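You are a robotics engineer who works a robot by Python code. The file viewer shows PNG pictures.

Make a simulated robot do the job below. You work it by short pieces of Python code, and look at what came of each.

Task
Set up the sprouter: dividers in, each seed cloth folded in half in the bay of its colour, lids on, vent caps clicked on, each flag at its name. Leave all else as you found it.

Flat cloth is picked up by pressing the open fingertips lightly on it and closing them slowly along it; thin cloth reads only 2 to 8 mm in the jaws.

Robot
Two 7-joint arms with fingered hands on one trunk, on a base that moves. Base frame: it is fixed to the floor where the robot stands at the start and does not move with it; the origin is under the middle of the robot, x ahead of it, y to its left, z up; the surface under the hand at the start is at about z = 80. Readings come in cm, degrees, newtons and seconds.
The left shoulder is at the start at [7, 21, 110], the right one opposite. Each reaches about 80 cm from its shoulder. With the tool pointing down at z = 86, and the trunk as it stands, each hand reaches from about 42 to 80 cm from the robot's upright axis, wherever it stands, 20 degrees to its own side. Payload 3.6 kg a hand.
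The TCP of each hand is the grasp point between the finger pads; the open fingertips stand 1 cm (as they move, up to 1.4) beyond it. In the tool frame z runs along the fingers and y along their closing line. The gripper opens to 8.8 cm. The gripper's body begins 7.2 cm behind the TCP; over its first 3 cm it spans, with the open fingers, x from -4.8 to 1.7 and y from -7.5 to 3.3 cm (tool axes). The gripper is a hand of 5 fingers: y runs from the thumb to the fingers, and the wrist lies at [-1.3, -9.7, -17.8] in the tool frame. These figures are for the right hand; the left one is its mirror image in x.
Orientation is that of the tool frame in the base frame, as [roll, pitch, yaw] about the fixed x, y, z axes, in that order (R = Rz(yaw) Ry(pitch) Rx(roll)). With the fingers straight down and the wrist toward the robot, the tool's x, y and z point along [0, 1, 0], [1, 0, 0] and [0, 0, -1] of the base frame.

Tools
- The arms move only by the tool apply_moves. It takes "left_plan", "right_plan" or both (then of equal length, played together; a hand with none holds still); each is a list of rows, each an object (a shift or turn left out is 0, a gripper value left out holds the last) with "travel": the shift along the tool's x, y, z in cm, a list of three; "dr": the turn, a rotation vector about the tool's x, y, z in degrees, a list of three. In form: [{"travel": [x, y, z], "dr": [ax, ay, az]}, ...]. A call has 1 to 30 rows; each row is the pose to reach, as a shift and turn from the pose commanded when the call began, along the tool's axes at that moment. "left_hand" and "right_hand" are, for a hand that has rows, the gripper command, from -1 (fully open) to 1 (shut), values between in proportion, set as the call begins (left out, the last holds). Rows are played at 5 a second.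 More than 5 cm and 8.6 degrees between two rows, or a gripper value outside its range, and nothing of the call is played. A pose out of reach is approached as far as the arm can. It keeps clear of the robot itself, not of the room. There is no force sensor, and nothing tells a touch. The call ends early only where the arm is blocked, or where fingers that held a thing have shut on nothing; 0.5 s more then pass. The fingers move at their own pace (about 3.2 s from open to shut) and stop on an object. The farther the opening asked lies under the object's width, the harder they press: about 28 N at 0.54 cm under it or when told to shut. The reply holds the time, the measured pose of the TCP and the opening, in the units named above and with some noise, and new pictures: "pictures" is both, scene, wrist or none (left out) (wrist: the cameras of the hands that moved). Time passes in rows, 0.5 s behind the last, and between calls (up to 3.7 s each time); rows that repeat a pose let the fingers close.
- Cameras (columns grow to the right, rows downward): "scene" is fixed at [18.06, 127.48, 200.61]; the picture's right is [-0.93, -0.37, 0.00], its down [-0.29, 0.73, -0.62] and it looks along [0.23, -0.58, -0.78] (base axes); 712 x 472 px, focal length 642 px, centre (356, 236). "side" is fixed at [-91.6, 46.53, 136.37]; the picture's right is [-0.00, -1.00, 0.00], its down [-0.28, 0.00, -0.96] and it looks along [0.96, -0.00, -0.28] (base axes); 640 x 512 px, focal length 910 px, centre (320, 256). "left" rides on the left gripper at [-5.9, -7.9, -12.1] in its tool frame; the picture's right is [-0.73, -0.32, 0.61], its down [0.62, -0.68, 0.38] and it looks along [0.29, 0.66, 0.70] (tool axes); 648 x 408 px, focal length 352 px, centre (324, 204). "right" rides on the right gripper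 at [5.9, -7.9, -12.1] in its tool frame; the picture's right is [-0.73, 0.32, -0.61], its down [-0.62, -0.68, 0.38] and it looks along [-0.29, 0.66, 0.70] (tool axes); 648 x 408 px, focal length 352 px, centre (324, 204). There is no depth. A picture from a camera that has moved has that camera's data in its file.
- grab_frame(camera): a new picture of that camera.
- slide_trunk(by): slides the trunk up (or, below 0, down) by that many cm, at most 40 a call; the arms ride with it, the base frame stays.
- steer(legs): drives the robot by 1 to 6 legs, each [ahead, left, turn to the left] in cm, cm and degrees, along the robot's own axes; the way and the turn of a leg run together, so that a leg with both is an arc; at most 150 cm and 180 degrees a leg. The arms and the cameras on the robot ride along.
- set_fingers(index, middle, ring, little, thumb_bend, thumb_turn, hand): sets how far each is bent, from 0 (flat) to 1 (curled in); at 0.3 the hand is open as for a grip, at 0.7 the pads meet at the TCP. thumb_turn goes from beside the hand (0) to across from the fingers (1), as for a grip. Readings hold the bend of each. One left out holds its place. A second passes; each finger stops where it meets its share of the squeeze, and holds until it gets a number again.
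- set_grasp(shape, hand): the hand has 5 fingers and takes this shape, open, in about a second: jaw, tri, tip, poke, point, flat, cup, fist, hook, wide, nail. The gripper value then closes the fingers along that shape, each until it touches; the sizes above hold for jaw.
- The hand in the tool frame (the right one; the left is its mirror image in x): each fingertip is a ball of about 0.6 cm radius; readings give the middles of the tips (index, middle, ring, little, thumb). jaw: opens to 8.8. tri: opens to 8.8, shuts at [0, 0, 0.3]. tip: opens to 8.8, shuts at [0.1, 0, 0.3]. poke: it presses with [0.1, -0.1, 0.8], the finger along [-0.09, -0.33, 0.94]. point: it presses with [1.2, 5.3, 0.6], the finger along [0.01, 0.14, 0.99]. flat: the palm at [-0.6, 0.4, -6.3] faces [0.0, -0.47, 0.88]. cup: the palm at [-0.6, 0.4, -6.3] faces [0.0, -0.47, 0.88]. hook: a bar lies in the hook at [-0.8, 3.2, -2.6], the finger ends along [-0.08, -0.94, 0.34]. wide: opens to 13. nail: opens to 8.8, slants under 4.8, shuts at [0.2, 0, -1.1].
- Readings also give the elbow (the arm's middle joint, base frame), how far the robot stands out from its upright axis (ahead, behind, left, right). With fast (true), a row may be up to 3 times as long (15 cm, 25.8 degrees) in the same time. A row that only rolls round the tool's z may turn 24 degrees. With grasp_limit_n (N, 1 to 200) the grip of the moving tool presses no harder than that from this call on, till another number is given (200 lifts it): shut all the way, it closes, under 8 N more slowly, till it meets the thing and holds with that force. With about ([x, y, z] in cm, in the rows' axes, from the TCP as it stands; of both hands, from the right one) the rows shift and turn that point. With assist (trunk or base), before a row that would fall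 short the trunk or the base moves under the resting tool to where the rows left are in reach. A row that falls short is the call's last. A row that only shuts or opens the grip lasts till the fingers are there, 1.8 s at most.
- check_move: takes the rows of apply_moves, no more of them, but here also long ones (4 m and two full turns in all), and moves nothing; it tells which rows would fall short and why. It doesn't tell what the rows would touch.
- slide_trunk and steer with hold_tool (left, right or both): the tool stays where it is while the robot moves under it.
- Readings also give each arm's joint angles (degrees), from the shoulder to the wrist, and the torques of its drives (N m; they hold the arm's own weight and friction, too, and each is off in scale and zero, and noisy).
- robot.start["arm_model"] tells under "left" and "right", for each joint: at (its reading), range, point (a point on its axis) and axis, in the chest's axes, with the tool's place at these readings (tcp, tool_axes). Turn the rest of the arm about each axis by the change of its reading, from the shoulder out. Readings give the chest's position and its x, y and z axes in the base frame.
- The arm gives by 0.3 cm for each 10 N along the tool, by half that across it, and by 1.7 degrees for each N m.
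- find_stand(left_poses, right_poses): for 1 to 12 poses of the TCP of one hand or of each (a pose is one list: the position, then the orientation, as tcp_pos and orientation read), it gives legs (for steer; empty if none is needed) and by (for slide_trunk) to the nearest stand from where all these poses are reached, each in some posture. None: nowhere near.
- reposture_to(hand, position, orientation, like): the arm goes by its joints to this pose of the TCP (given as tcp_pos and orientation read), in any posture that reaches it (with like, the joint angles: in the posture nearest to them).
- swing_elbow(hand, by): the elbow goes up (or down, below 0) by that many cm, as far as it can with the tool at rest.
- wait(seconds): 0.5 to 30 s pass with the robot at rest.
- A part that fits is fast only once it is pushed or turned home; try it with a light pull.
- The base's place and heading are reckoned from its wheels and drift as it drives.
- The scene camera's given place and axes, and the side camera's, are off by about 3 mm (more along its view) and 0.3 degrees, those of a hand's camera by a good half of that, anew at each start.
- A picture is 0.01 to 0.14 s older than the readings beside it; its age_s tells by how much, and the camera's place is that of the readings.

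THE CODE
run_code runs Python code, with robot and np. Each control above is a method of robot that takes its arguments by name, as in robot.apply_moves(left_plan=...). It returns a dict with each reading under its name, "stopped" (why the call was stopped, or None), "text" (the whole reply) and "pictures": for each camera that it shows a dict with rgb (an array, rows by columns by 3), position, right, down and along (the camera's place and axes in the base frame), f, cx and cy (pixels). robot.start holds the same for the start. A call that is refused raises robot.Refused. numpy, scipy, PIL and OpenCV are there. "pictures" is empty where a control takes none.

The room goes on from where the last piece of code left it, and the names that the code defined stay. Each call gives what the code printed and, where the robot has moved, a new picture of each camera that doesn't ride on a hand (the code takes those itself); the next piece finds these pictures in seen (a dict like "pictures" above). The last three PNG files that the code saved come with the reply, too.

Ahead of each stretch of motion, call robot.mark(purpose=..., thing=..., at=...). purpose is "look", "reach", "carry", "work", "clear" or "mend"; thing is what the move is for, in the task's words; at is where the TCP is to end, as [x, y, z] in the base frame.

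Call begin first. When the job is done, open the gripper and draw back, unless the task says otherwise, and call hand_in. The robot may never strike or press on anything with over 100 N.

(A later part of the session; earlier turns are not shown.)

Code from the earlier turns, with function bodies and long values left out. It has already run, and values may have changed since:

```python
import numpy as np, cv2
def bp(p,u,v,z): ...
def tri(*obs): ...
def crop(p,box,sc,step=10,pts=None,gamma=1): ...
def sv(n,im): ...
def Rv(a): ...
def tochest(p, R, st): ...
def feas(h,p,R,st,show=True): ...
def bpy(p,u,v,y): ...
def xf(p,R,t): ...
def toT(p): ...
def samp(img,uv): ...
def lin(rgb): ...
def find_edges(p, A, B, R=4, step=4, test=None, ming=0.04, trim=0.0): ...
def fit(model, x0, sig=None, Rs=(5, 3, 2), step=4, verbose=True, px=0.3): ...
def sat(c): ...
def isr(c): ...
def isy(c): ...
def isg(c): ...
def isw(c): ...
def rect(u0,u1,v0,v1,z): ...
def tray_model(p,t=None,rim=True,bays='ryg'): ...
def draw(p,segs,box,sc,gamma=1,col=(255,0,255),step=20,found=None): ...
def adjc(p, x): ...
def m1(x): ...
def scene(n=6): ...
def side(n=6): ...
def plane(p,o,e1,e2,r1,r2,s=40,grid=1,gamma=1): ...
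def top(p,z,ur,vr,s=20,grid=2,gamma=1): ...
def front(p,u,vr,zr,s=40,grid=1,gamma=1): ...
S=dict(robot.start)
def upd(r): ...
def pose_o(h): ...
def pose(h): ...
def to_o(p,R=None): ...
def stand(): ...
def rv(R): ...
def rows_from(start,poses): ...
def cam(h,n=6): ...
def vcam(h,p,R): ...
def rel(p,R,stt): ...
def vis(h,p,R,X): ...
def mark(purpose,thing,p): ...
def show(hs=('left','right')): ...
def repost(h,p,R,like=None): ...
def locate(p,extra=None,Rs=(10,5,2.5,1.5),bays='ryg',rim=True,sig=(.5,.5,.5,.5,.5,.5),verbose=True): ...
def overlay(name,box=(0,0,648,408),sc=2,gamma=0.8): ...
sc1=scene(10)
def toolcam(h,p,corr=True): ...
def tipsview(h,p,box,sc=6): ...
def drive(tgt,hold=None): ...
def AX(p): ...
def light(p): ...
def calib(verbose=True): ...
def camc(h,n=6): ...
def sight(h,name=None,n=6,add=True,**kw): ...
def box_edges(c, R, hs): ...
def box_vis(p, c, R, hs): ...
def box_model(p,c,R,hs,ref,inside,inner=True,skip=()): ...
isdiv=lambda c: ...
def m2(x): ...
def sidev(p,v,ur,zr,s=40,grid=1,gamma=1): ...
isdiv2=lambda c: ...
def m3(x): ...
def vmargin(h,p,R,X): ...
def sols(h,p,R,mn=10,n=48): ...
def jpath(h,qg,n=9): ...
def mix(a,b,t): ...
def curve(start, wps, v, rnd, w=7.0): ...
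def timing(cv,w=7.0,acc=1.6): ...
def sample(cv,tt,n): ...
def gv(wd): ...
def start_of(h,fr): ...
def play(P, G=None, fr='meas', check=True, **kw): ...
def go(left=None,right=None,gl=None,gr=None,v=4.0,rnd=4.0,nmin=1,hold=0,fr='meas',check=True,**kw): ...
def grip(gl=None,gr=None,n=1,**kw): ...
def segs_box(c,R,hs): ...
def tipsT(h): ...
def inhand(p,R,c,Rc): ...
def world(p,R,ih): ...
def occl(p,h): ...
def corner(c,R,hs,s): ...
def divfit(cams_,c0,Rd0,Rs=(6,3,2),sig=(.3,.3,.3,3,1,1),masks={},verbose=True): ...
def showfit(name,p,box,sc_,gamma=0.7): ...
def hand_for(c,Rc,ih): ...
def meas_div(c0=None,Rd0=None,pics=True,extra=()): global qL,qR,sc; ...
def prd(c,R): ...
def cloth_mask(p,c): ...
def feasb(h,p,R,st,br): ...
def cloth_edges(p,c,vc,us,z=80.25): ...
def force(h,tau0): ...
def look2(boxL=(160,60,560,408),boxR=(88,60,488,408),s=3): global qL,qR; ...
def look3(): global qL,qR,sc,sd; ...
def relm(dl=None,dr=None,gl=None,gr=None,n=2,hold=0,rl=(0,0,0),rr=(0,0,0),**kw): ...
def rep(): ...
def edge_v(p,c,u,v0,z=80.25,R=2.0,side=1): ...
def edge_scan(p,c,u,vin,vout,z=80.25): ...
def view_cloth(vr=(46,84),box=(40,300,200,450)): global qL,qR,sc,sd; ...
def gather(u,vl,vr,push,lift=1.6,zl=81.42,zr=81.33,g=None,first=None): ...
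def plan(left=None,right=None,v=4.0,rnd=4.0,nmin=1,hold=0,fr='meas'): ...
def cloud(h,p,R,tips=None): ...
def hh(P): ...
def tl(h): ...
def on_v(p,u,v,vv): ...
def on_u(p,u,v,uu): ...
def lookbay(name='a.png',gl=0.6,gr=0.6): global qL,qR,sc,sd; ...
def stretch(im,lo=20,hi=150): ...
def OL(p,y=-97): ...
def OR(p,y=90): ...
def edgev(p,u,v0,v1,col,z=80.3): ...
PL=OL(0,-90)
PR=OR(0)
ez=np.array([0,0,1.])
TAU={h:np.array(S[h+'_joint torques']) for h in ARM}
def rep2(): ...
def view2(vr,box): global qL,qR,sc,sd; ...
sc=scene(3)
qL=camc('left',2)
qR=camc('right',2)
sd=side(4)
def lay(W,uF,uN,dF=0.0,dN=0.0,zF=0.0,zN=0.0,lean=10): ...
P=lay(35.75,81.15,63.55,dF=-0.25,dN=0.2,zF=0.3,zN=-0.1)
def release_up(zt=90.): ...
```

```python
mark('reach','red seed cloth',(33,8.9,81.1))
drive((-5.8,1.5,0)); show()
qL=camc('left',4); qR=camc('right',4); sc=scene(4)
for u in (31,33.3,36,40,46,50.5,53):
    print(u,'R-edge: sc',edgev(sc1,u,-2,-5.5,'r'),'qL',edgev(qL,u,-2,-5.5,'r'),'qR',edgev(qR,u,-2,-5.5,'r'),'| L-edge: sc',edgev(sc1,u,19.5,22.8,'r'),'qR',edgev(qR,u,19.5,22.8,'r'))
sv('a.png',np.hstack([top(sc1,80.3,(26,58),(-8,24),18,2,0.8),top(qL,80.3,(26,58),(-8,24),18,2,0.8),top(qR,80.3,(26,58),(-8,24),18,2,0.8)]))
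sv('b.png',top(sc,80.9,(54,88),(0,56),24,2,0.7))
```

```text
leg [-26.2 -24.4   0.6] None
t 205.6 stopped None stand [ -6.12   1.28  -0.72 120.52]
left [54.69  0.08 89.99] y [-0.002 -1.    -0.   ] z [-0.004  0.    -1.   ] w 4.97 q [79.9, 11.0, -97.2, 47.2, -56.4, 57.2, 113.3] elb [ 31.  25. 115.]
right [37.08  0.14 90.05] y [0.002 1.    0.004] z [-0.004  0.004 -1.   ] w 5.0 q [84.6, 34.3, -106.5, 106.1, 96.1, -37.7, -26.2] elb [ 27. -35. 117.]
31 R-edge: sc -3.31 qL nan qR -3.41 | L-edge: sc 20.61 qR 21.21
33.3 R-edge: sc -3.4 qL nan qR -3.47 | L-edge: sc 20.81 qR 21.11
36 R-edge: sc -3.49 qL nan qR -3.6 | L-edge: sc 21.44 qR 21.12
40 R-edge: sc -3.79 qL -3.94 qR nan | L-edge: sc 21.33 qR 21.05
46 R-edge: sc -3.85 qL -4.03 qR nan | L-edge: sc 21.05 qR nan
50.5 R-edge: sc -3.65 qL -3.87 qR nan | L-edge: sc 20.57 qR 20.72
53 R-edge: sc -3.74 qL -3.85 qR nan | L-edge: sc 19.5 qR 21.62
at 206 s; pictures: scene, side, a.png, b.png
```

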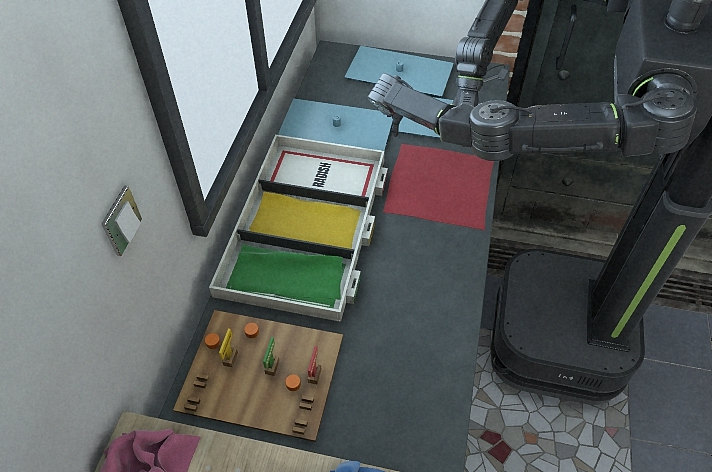

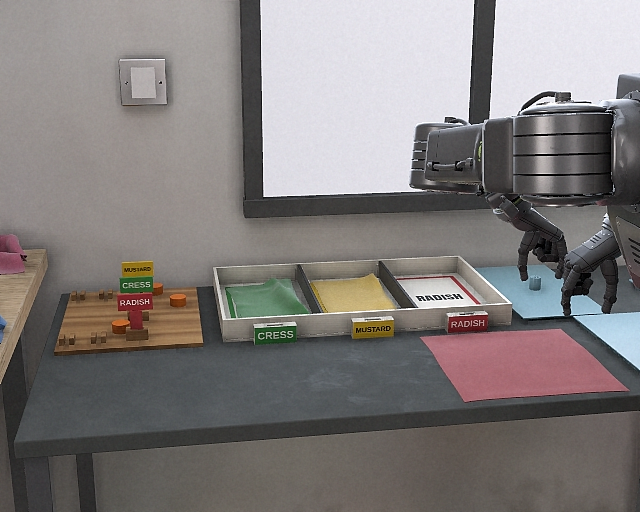

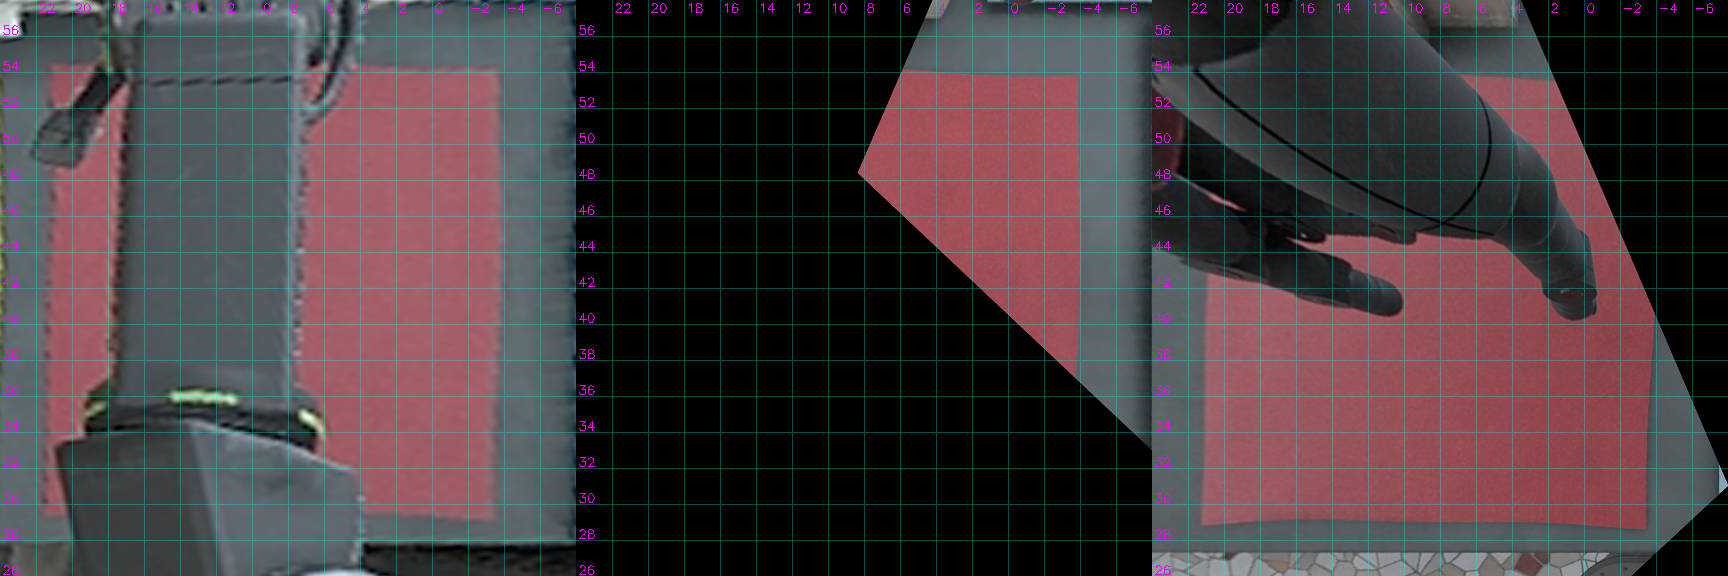

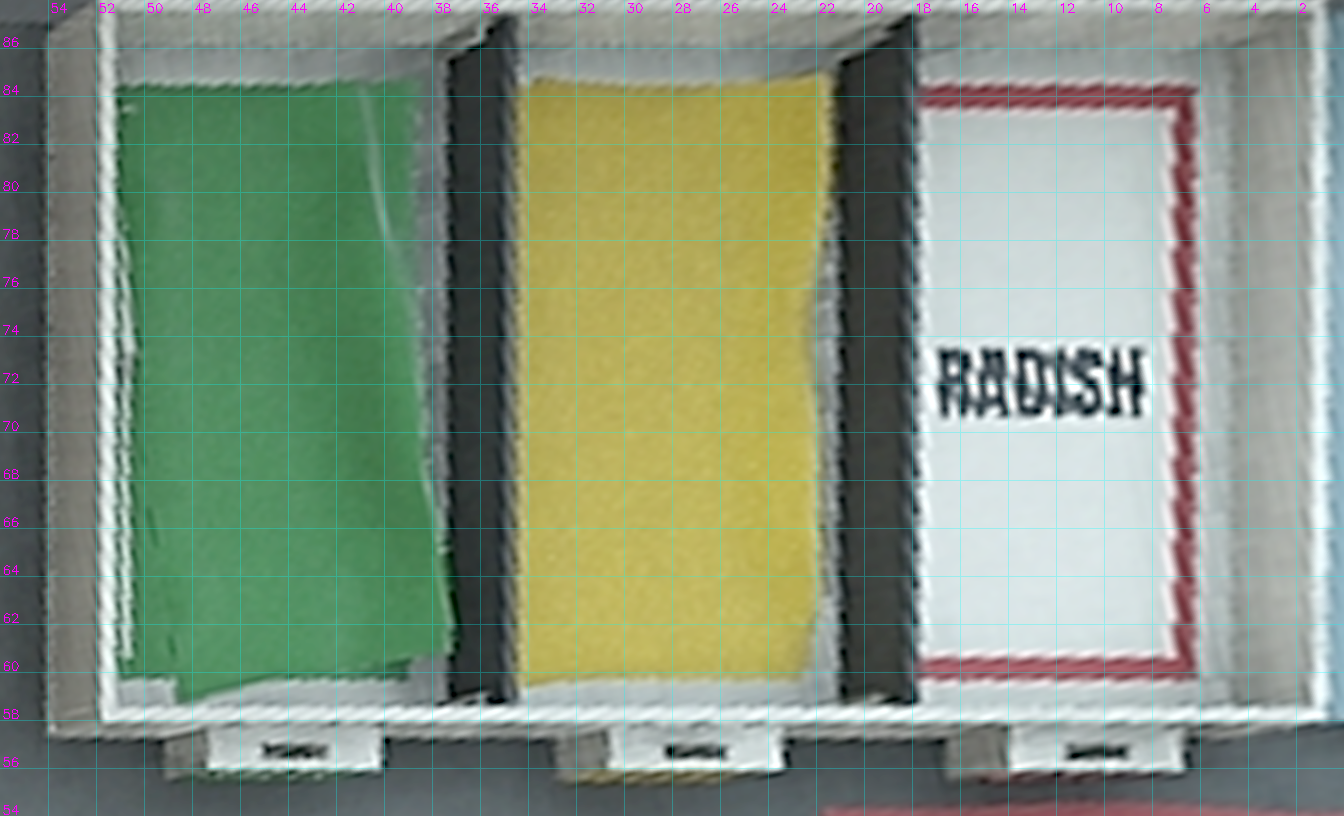

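```python
RF_=np.array([50.3,8.48,0]); RN_=np.array([32.6,8.82,0])
go(left=[(RF_+[0,-0.5,87.5],PL),(RF_+83.0*ez,PL,1.2)],right=[(RN_+[0,-0.3,85.5],PR),(RN_+82.0*ez,PR,1.2),(RN_+81.09*ez,PR,0.45)],v=2.4,rnd=1.5)
TAU['left']=np.array(S['left_joint torques']); rep2()
mark('work','red seed cloth',RN_+81.1*ez)
r=relm(dr=(0,0,-0.02),gr=1,n=1,hold=6,grasp_limit_n=5); rep2()
view2((-8,24),(410,270,640,446)); sv('c.png',crop(qR,(200,190,380,340),6,20,gamma=0.8))
```

```text
t 209.0
left [50.34  8.54 83.03] w 4.97 F [0. 0. 0.] idx,th [[50.36, 5.54, 82.63], [50.29, 11.54, 82.73]] tool [[0.02, 3.0, 0.4], [-0.06, -3.0, 0.29]]
right [32.62  8.87 81.1 ] w 2.84 F [1.4 1.8 1.8] idx,th [[32.49, 10.76, 80.81], [32.61, 6.97, 80.93]] tool [[0.13, 1.89, 0.29], [0.01, -1.9, 0.16]]
STOPPED stopped in row 7 (right hand): the held thing left the tool; the commanded pose is now the measured one
t 211.7
left [50.34  8.5  83.03] w 4.97 F [ 0.3 -0.7 -0.7] idx,th [[50.35, 5.5, 82.63], [50.28, 11.5, 82.73]] tool [[0.02, 3.0, 0.4], [-0.06, -3.0, 0.29]]
right [32.65  8.63 81.2 ] w 0.0 F [-0.8 -1.2  3.6] idx,th [[32.43, 8.73, 80.95], [32.62, 7.94, 80.74]] tool [[0.22, 0.1, 0.25], [0.03, -0.69, 0.46]]
at 213 s; pictures: scene, side, b.png, a.png, c.png
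```

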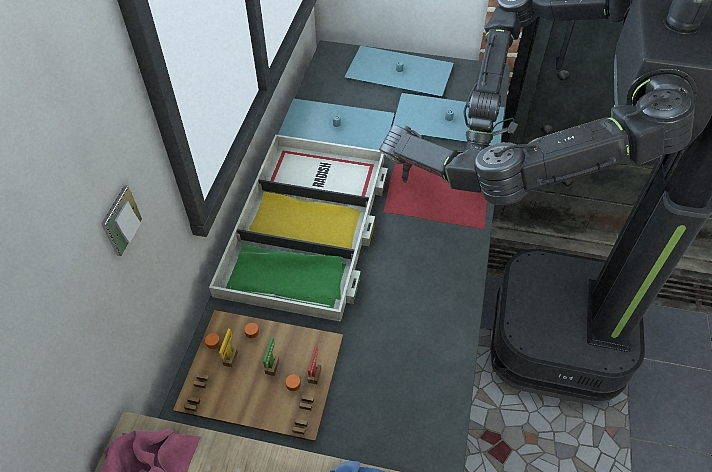

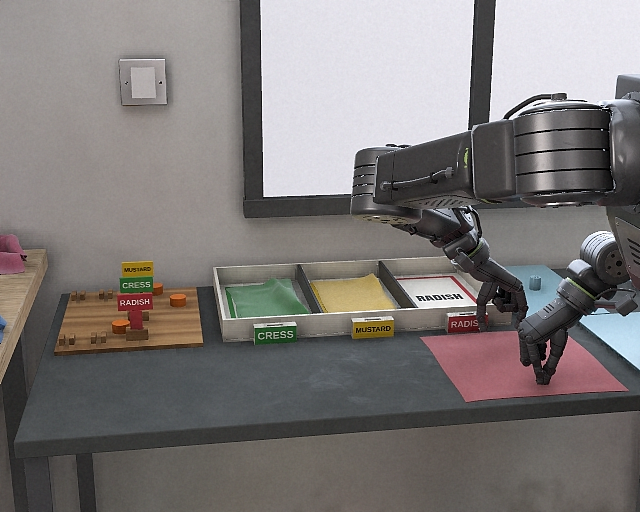

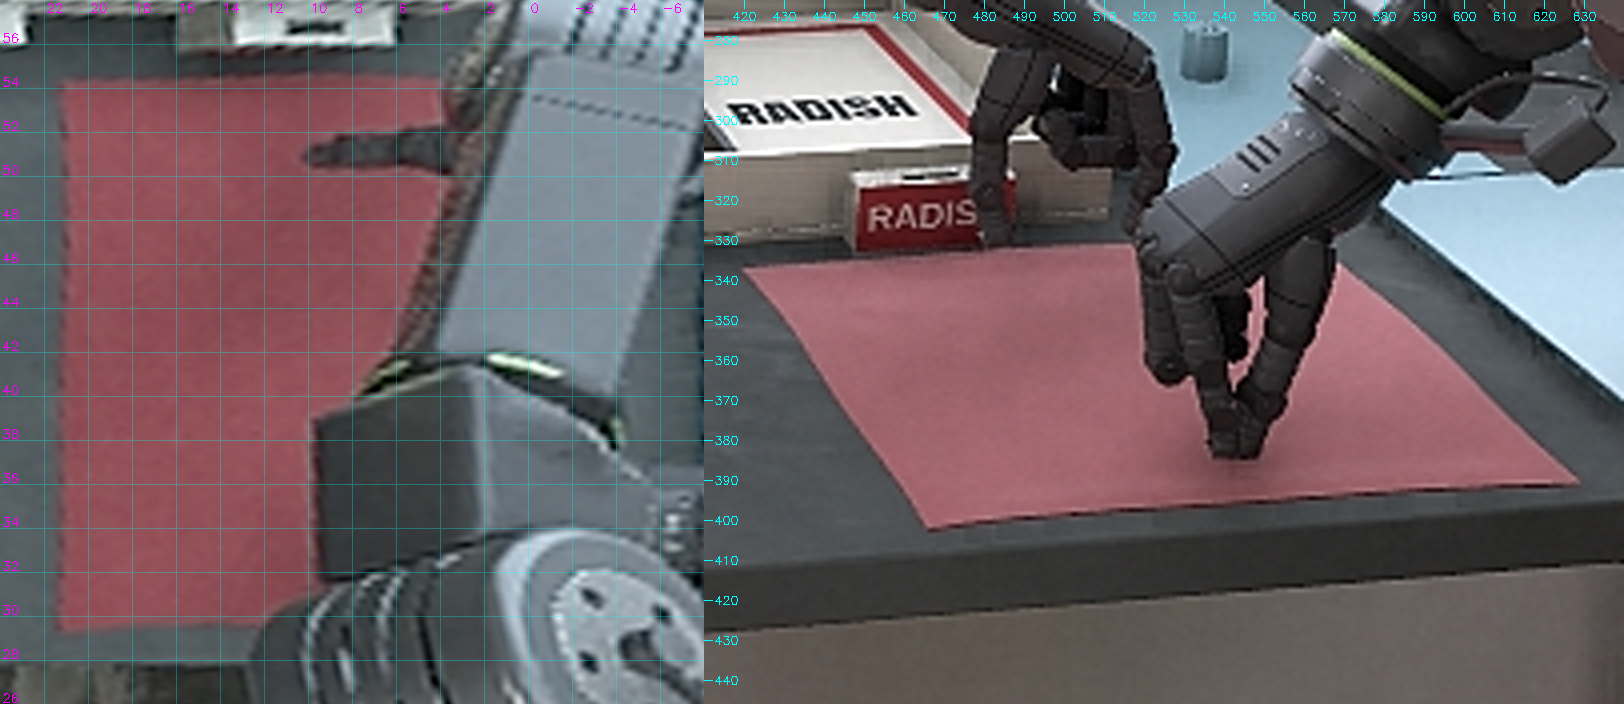

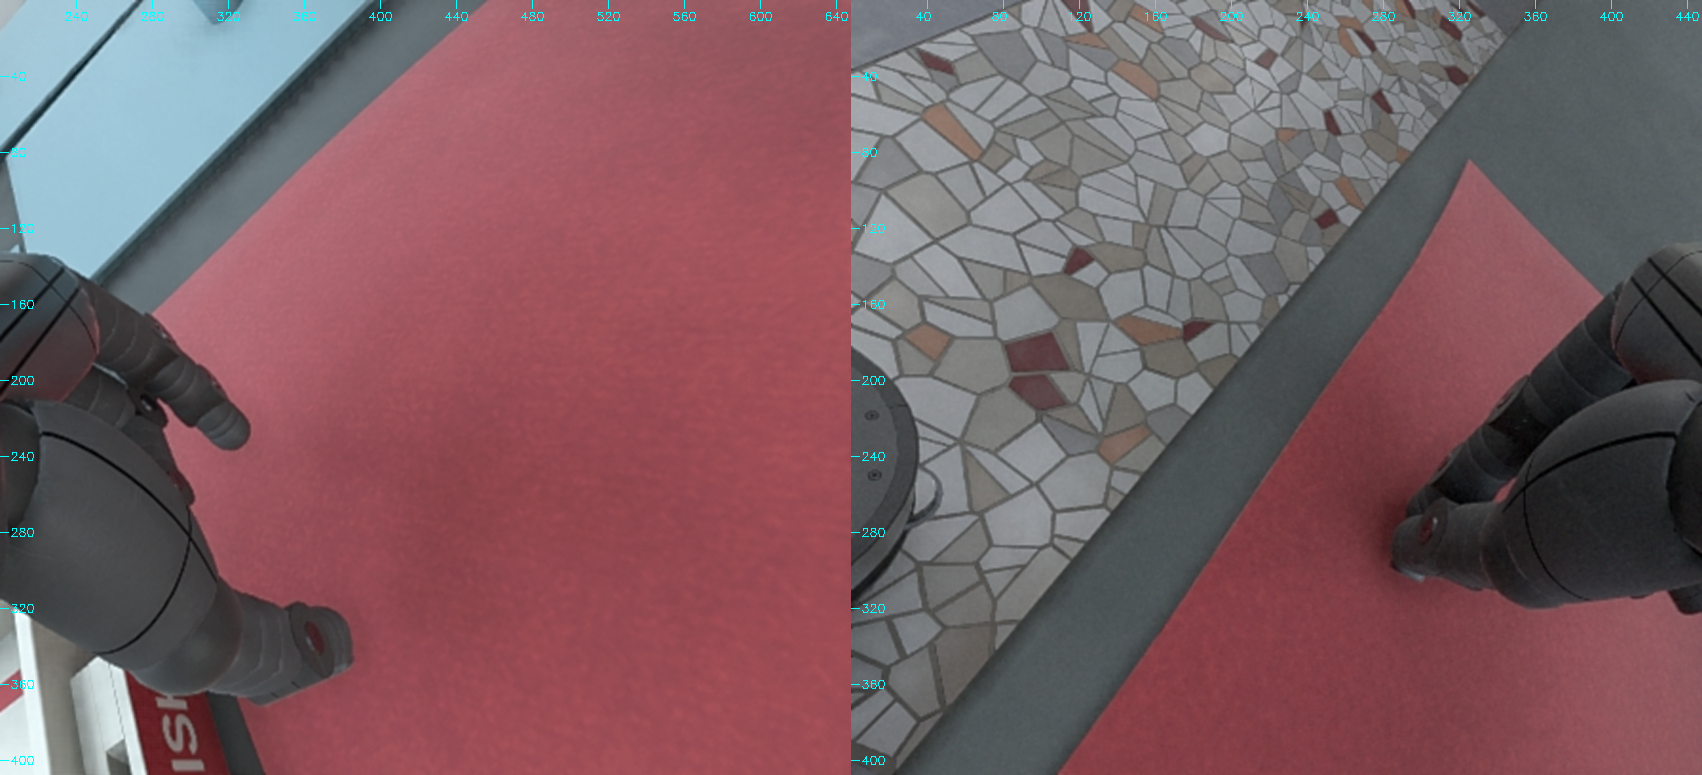

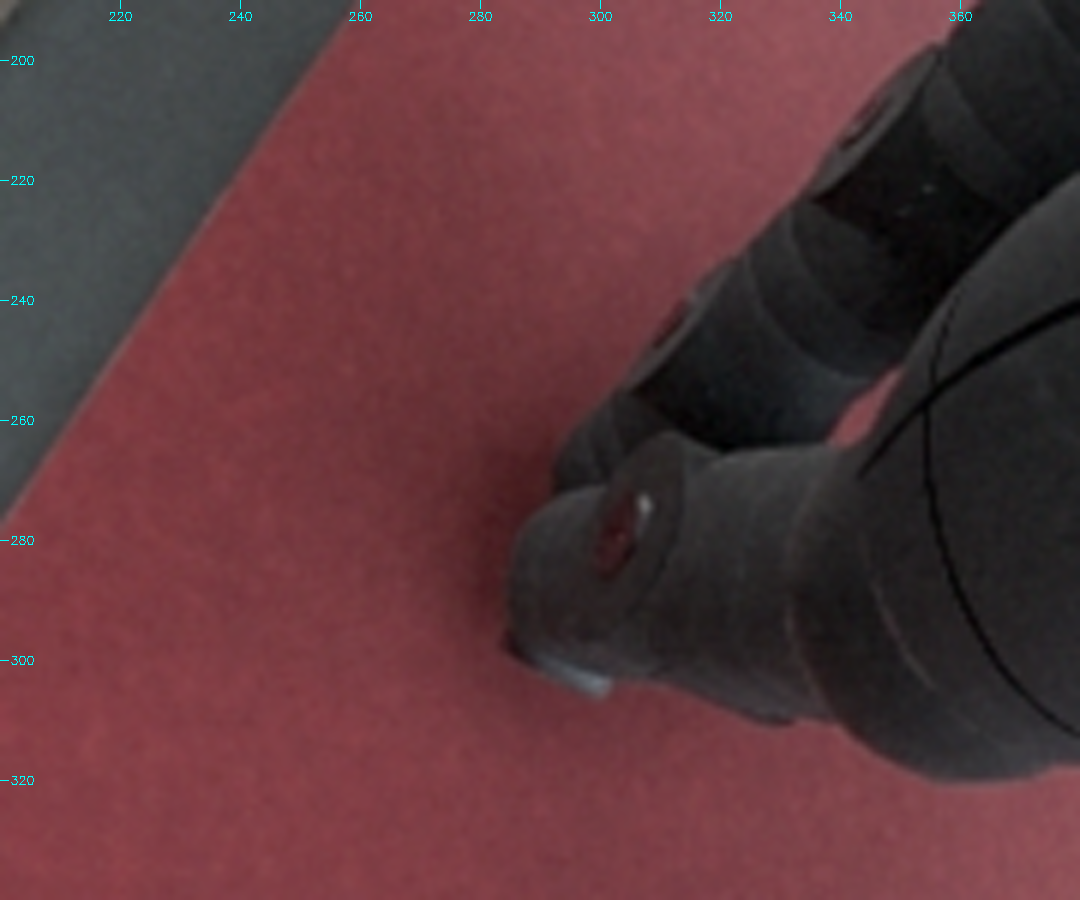

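```python
mark('mend','red seed cloth',RN_+81.0*ez)
RN_=np.array([32.4,8.8,0])
P={'right':[(RN_+81.8*ez,PR)]+[(RN_+81.9*ez,PR)]*8+[(RN_+81.5*ez,PR),(RN_+80.96*ez,PR)]}
play(P,{'right':gv(5.6)},grasp_limit_n=1); rep2()
mark('work','red seed cloth',RN_+81.1*ez)
r=relm(dr=(0,0,0),gr=1,n=1,hold=4,grasp_limit_n=7.5); rep2()
view2((-8,24),(410,270,640,446)); sv('c.png',crop(qR,(200,190,380,340),6,20,gamma=0.8))
```

```text
t 215.8
left [50.35  8.52 83.04] w 4.97 F [ 0.  -0.2  0.6] idx,th [[50.36, 5.52, 82.64], [50.29, 11.52, 82.74]] tool [[0.02, 3.0, 0.4], [-0.06, -3.0, 0.29]]
right [32.42  8.88 81.07] w 5.51 F [ 1.  -0.7  3.7] idx,th [[32.37, 12.27, 80.77], [32.42, 5.35, 80.86]] tool [[0.05, 3.39, 0.3], [0.0, -3.53, 0.2]]
t 219.4
left [50.34  8.52 83.04] w 4.97 F [0.2 0.2 0.5] idx,th [[50.35, 5.52, 82.64], [50.28, 11.52, 82.74]] tool [[0.02, 3.0, 0.4], [-0.06, -3.0, 0.29]]
right [32.4   8.88 80.99] w 1.26 F [-0.  -0.7  3. ] idx,th [[32.24, 9.28, 80.87], [32.33, 7.85, 80.93]] tool [[0.16, 0.4, 0.12], [0.07, -1.03, 0.06]]
at 219 s; pictures: scene, side, b.png, a.png, c.png
```

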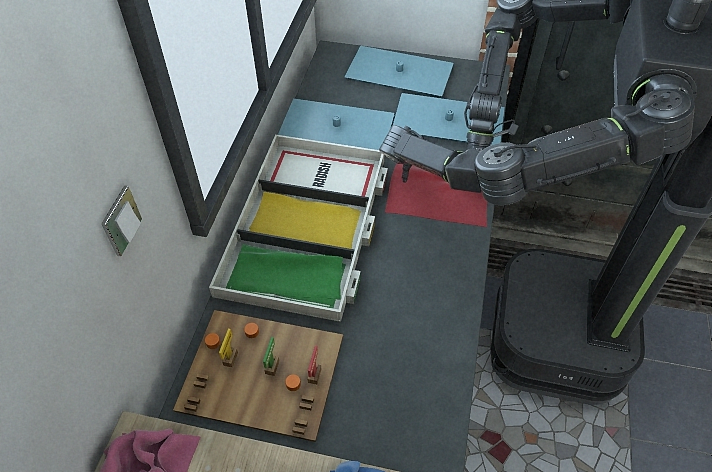

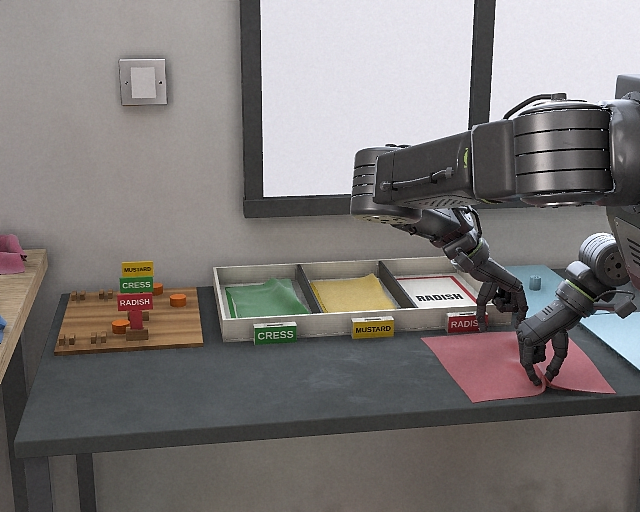

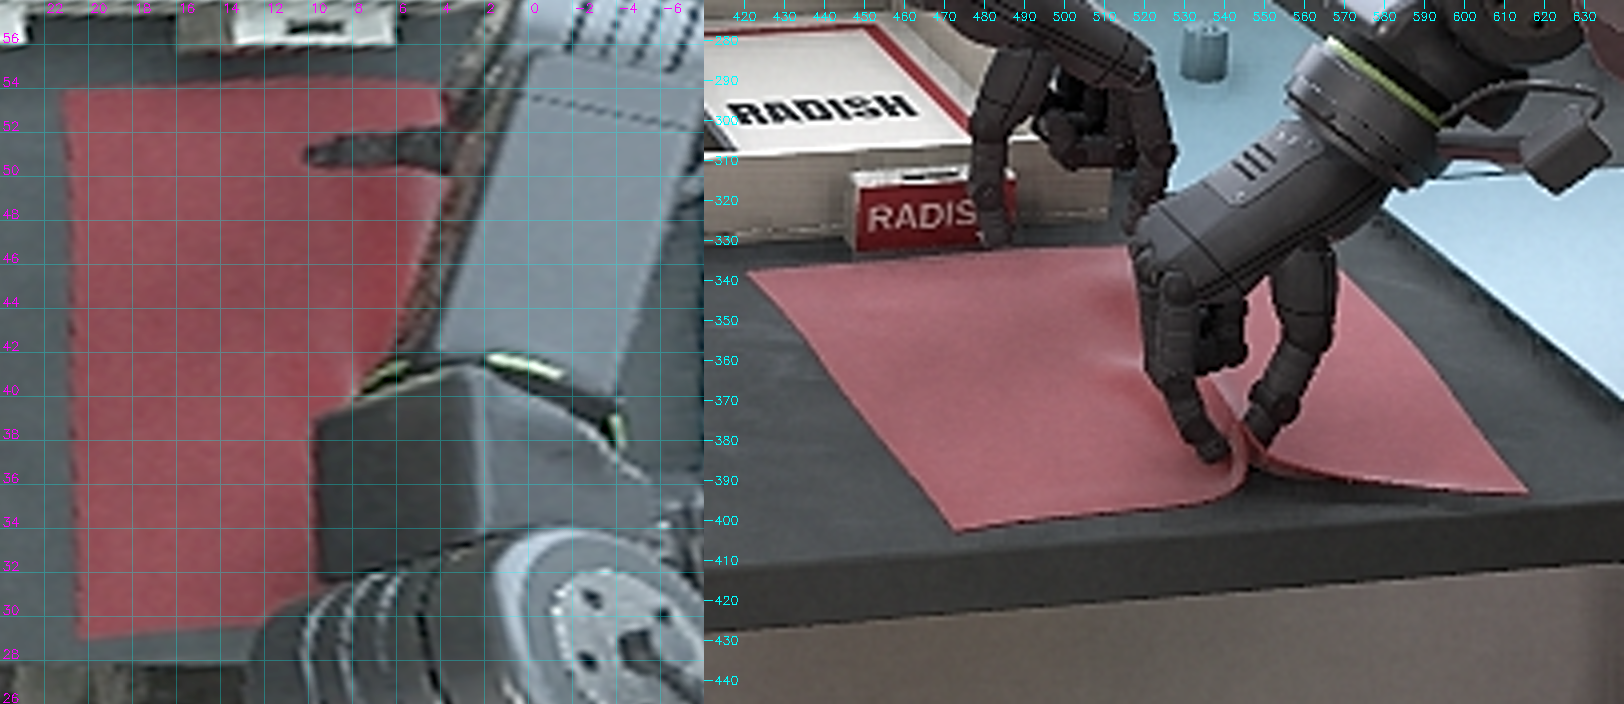

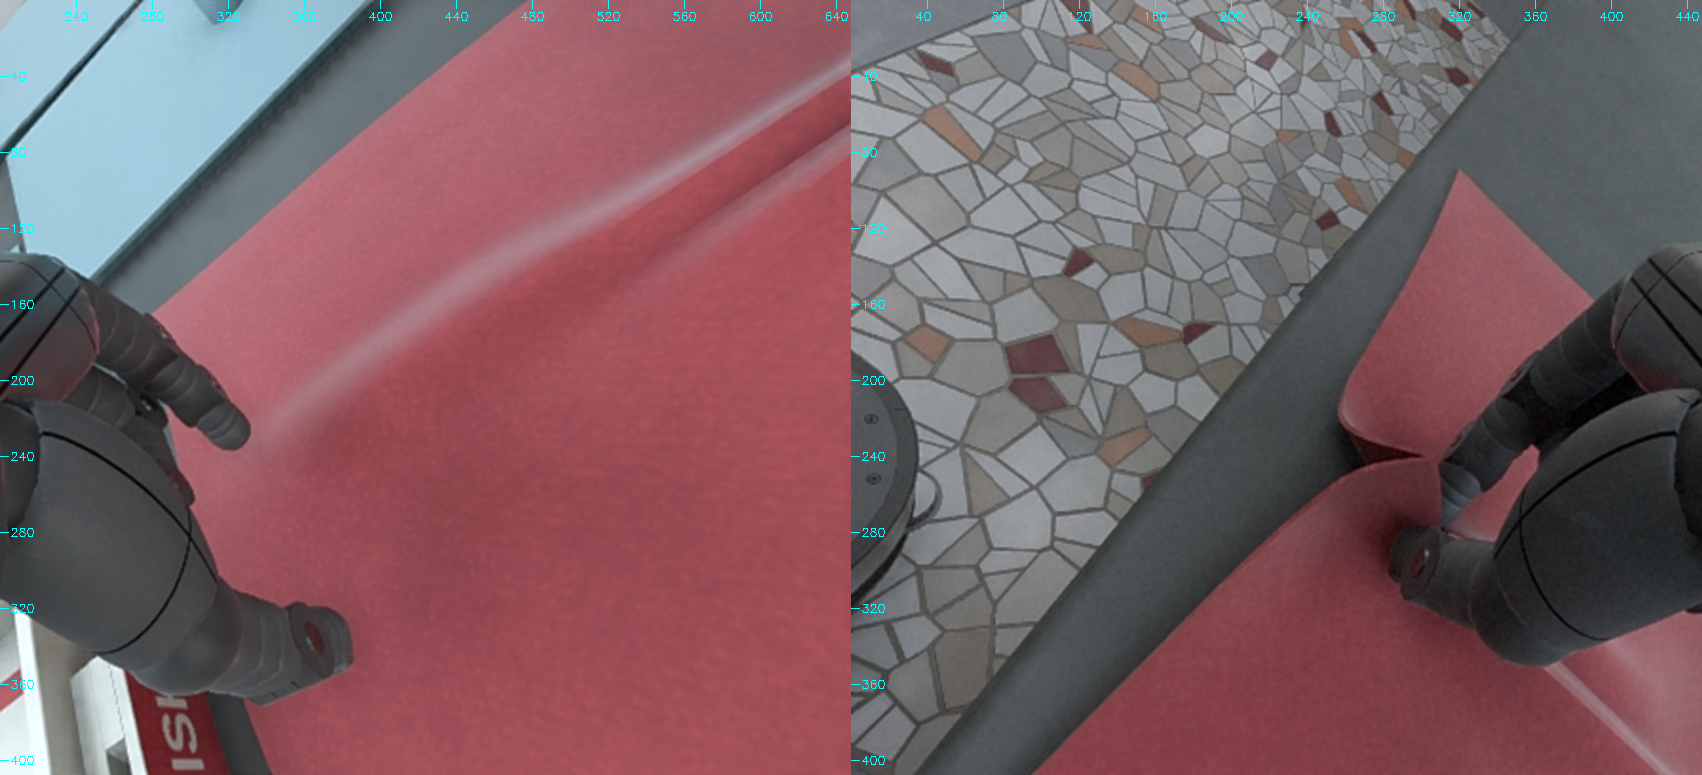

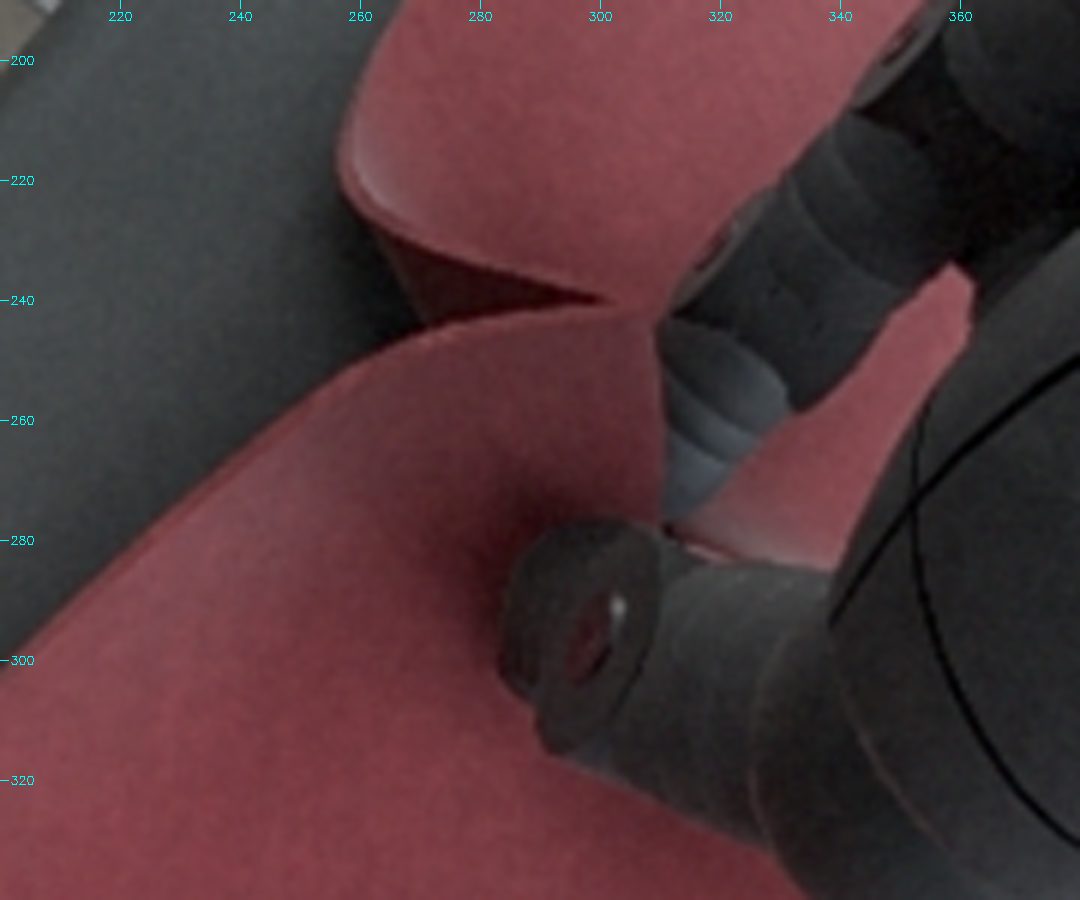

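```python
mark('carry','red seed cloth',(32.4,8.8,84.2))
r=relm(dr=(0,0,3.2),n=6); rep2()
view2((-8,24),(410,270,640,446))
for u in (46,48,50.5,52):
    print(u,'R-edge: qL',edgev(qL,u,-2,-5.5,'r'),'| L-edge: sc',edgev(sc,u,19,22.8,'r'))
sv('c.png',np.hstack([top(qL,80.6,(36,58),(-8,16),30,2,0.8),top(sd,80.25,(36,58),(-8,24),30,2,0.8)]))
```

```text
t 221.1
left [50.35  8.52 83.03] w 4.97 F [ 0.2 -0.2  0.2] idx,th [[50.36, 5.52, 82.63], [50.29, 11.52, 82.73]] tool [[0.02, 3.0, 0.4], [-0.06, -3.0, 0.29]]
right [32.48  8.82 84.11] w 0.97 F [ 0.8  1.3 -1.1] idx,th [[32.23, 9.29, 83.9], [32.48, 8.13, 84.0]] tool [[0.26, 0.47, 0.21], [0.0, -0.69, 0.11]]
46 R-edge: qL -3.2 | L-edge: sc 20.5
48 R-edge: qL -3.33 | L-edge: sc 20.58
50.5 R-edge: qL -3.47 | L-edge: sc 20.93
52 R-edge: qL -3.66 | L-edge: sc 21.06
at 222 s; pictures: scene, side, b.png, a.png, c.png
```

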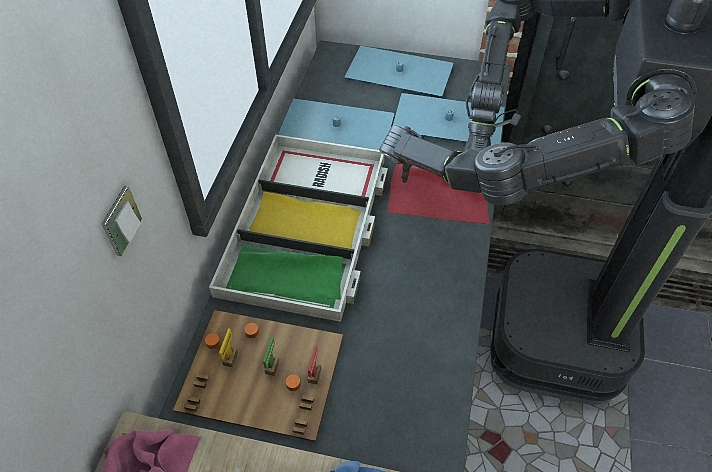

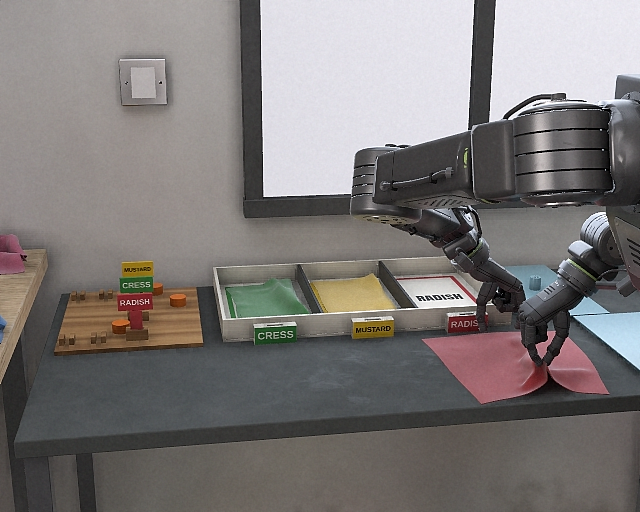

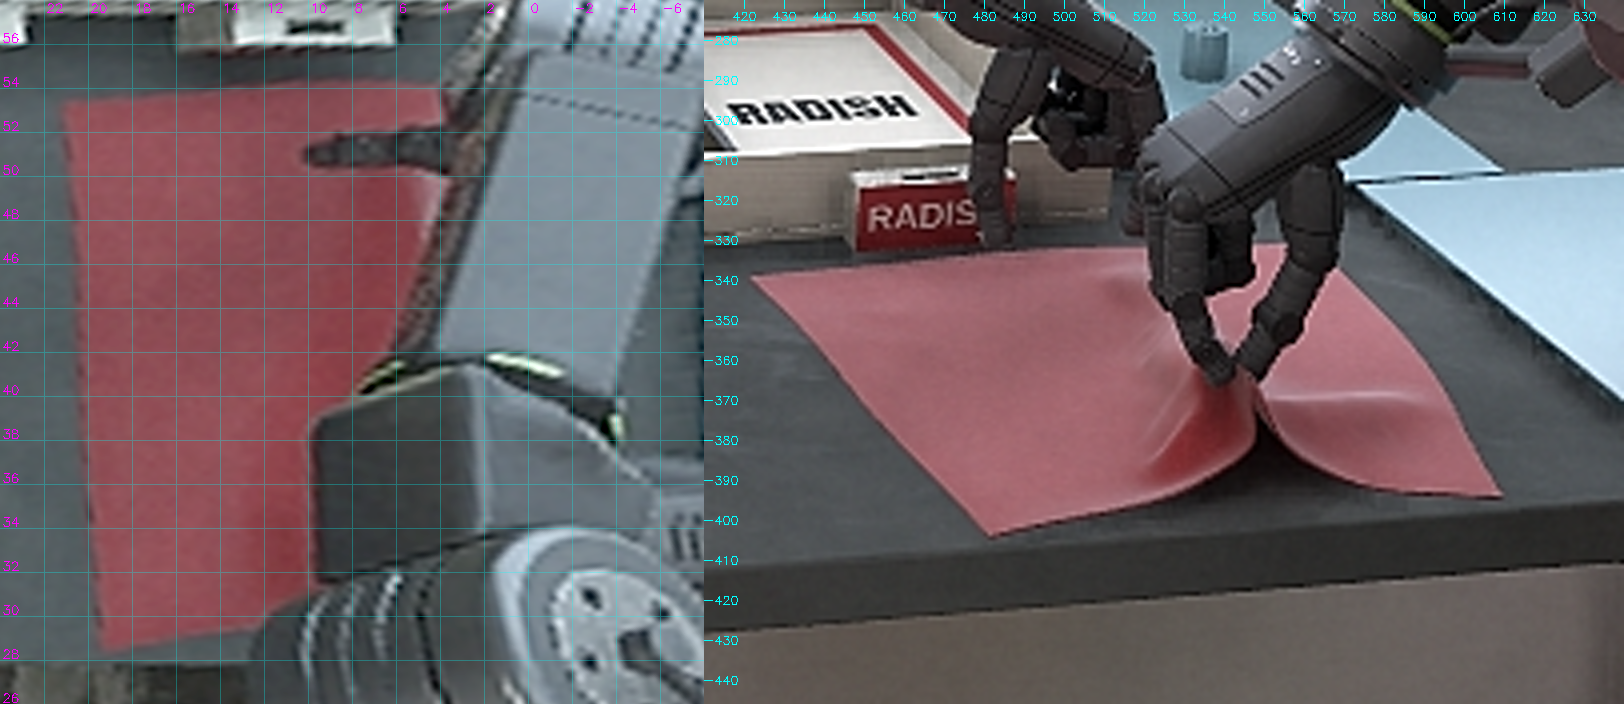

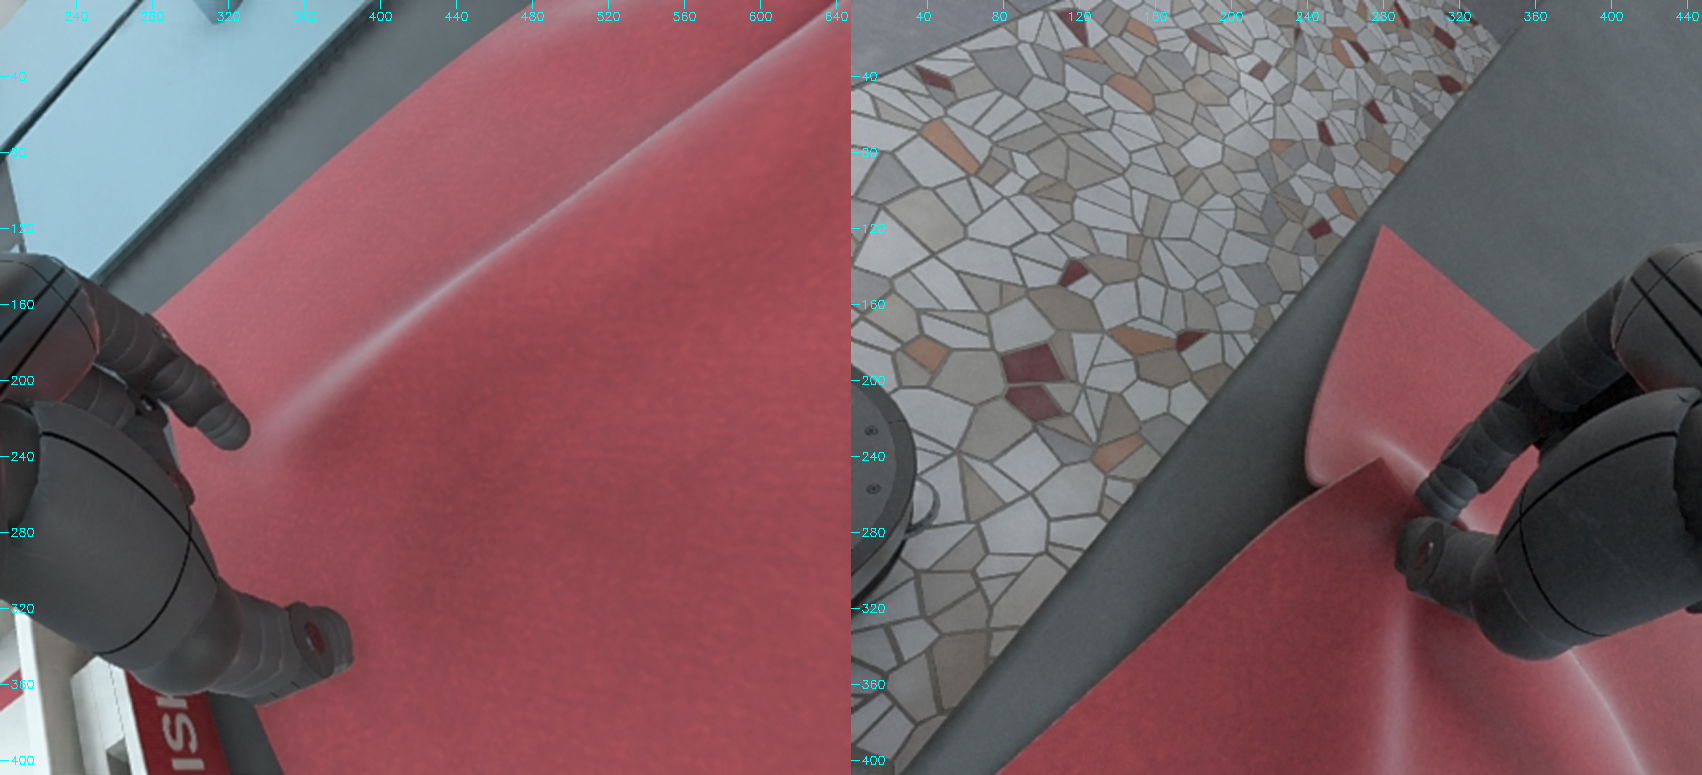

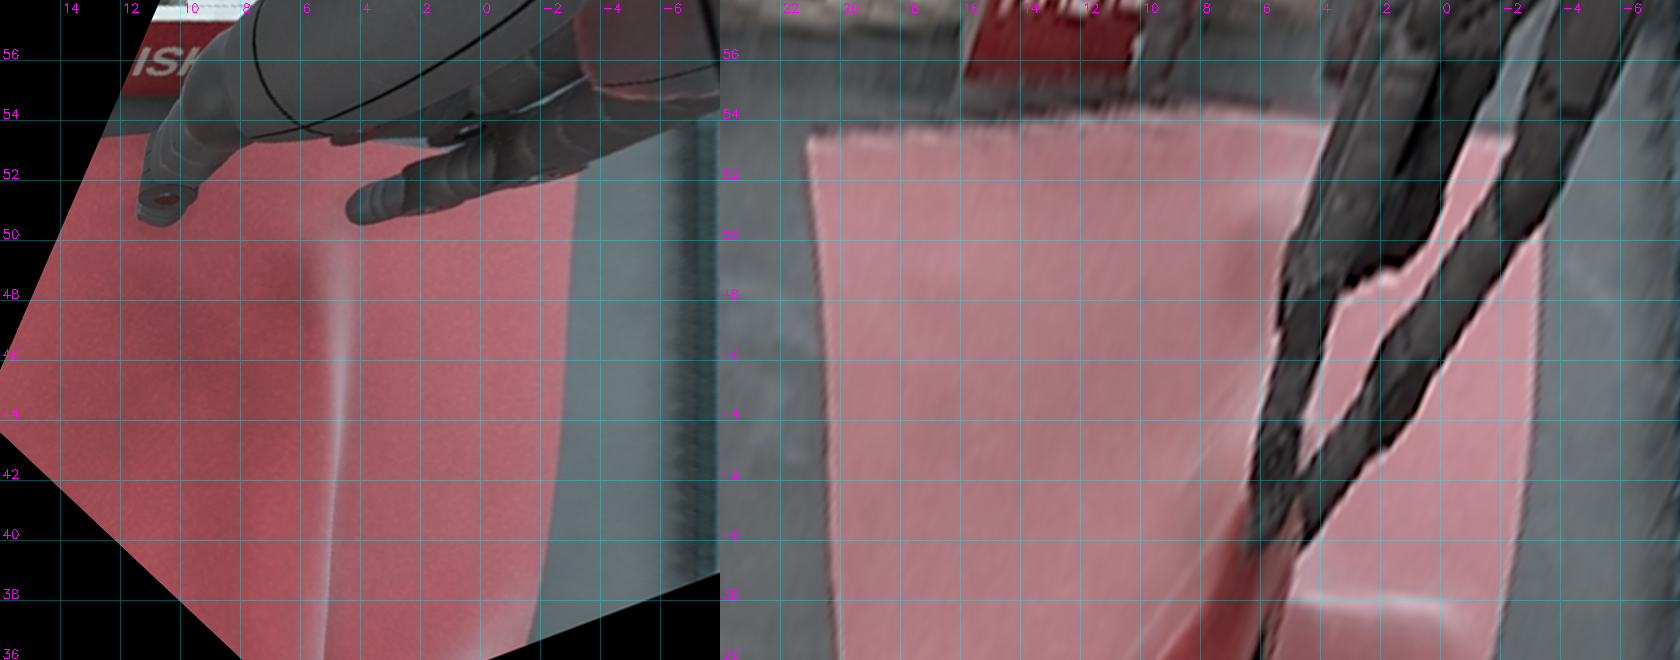

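```python
RF_=np.array([50.1,8.6,0])
mark('reach','red seed cloth',RF_+81.05*ez)
go(left=[(RF_+[0,-1.5,81.75],PL),(RF_+[0,-1.1,81.3],PL,0.5),(RF_+[0,-0.15,81.24],PL,0.5),(RF_+[0,0,81.05],PL,0.3)],v=0.9,rnd=0.15,gl=gv(5.0),grasp_limit_n=1); rep2()
qL=camc('left',2); a0=crop(qL,(240,100,520,380),3,20,gamma=0.8); a1=top(qL,80.6,(40,58),(-2,16),46.7,2,0.8)
sv('a.png',np.hstack([a0,a1[:840]]))
```

```text
t 224.2
left [50.09  8.49 81.19] w 4.9 F [-0.  -1.7  3.8] idx,th [[50.1, 5.38, 80.86], [50.14, 11.42, 80.88]] tool [[0.02, 3.11, 0.33], [0.04, -2.93, 0.31]]
right [32.45  8.79 84.12] w 0.94 F [ 0.6 -0.5  1.4] idx,th [[32.19, 9.26, 83.91], [32.45, 8.1, 84.01]] tool [[0.26, 0.47, 0.21], [0.0, -0.69, 0.11]]
at 224 s; pictures: scene, side, a.png
```

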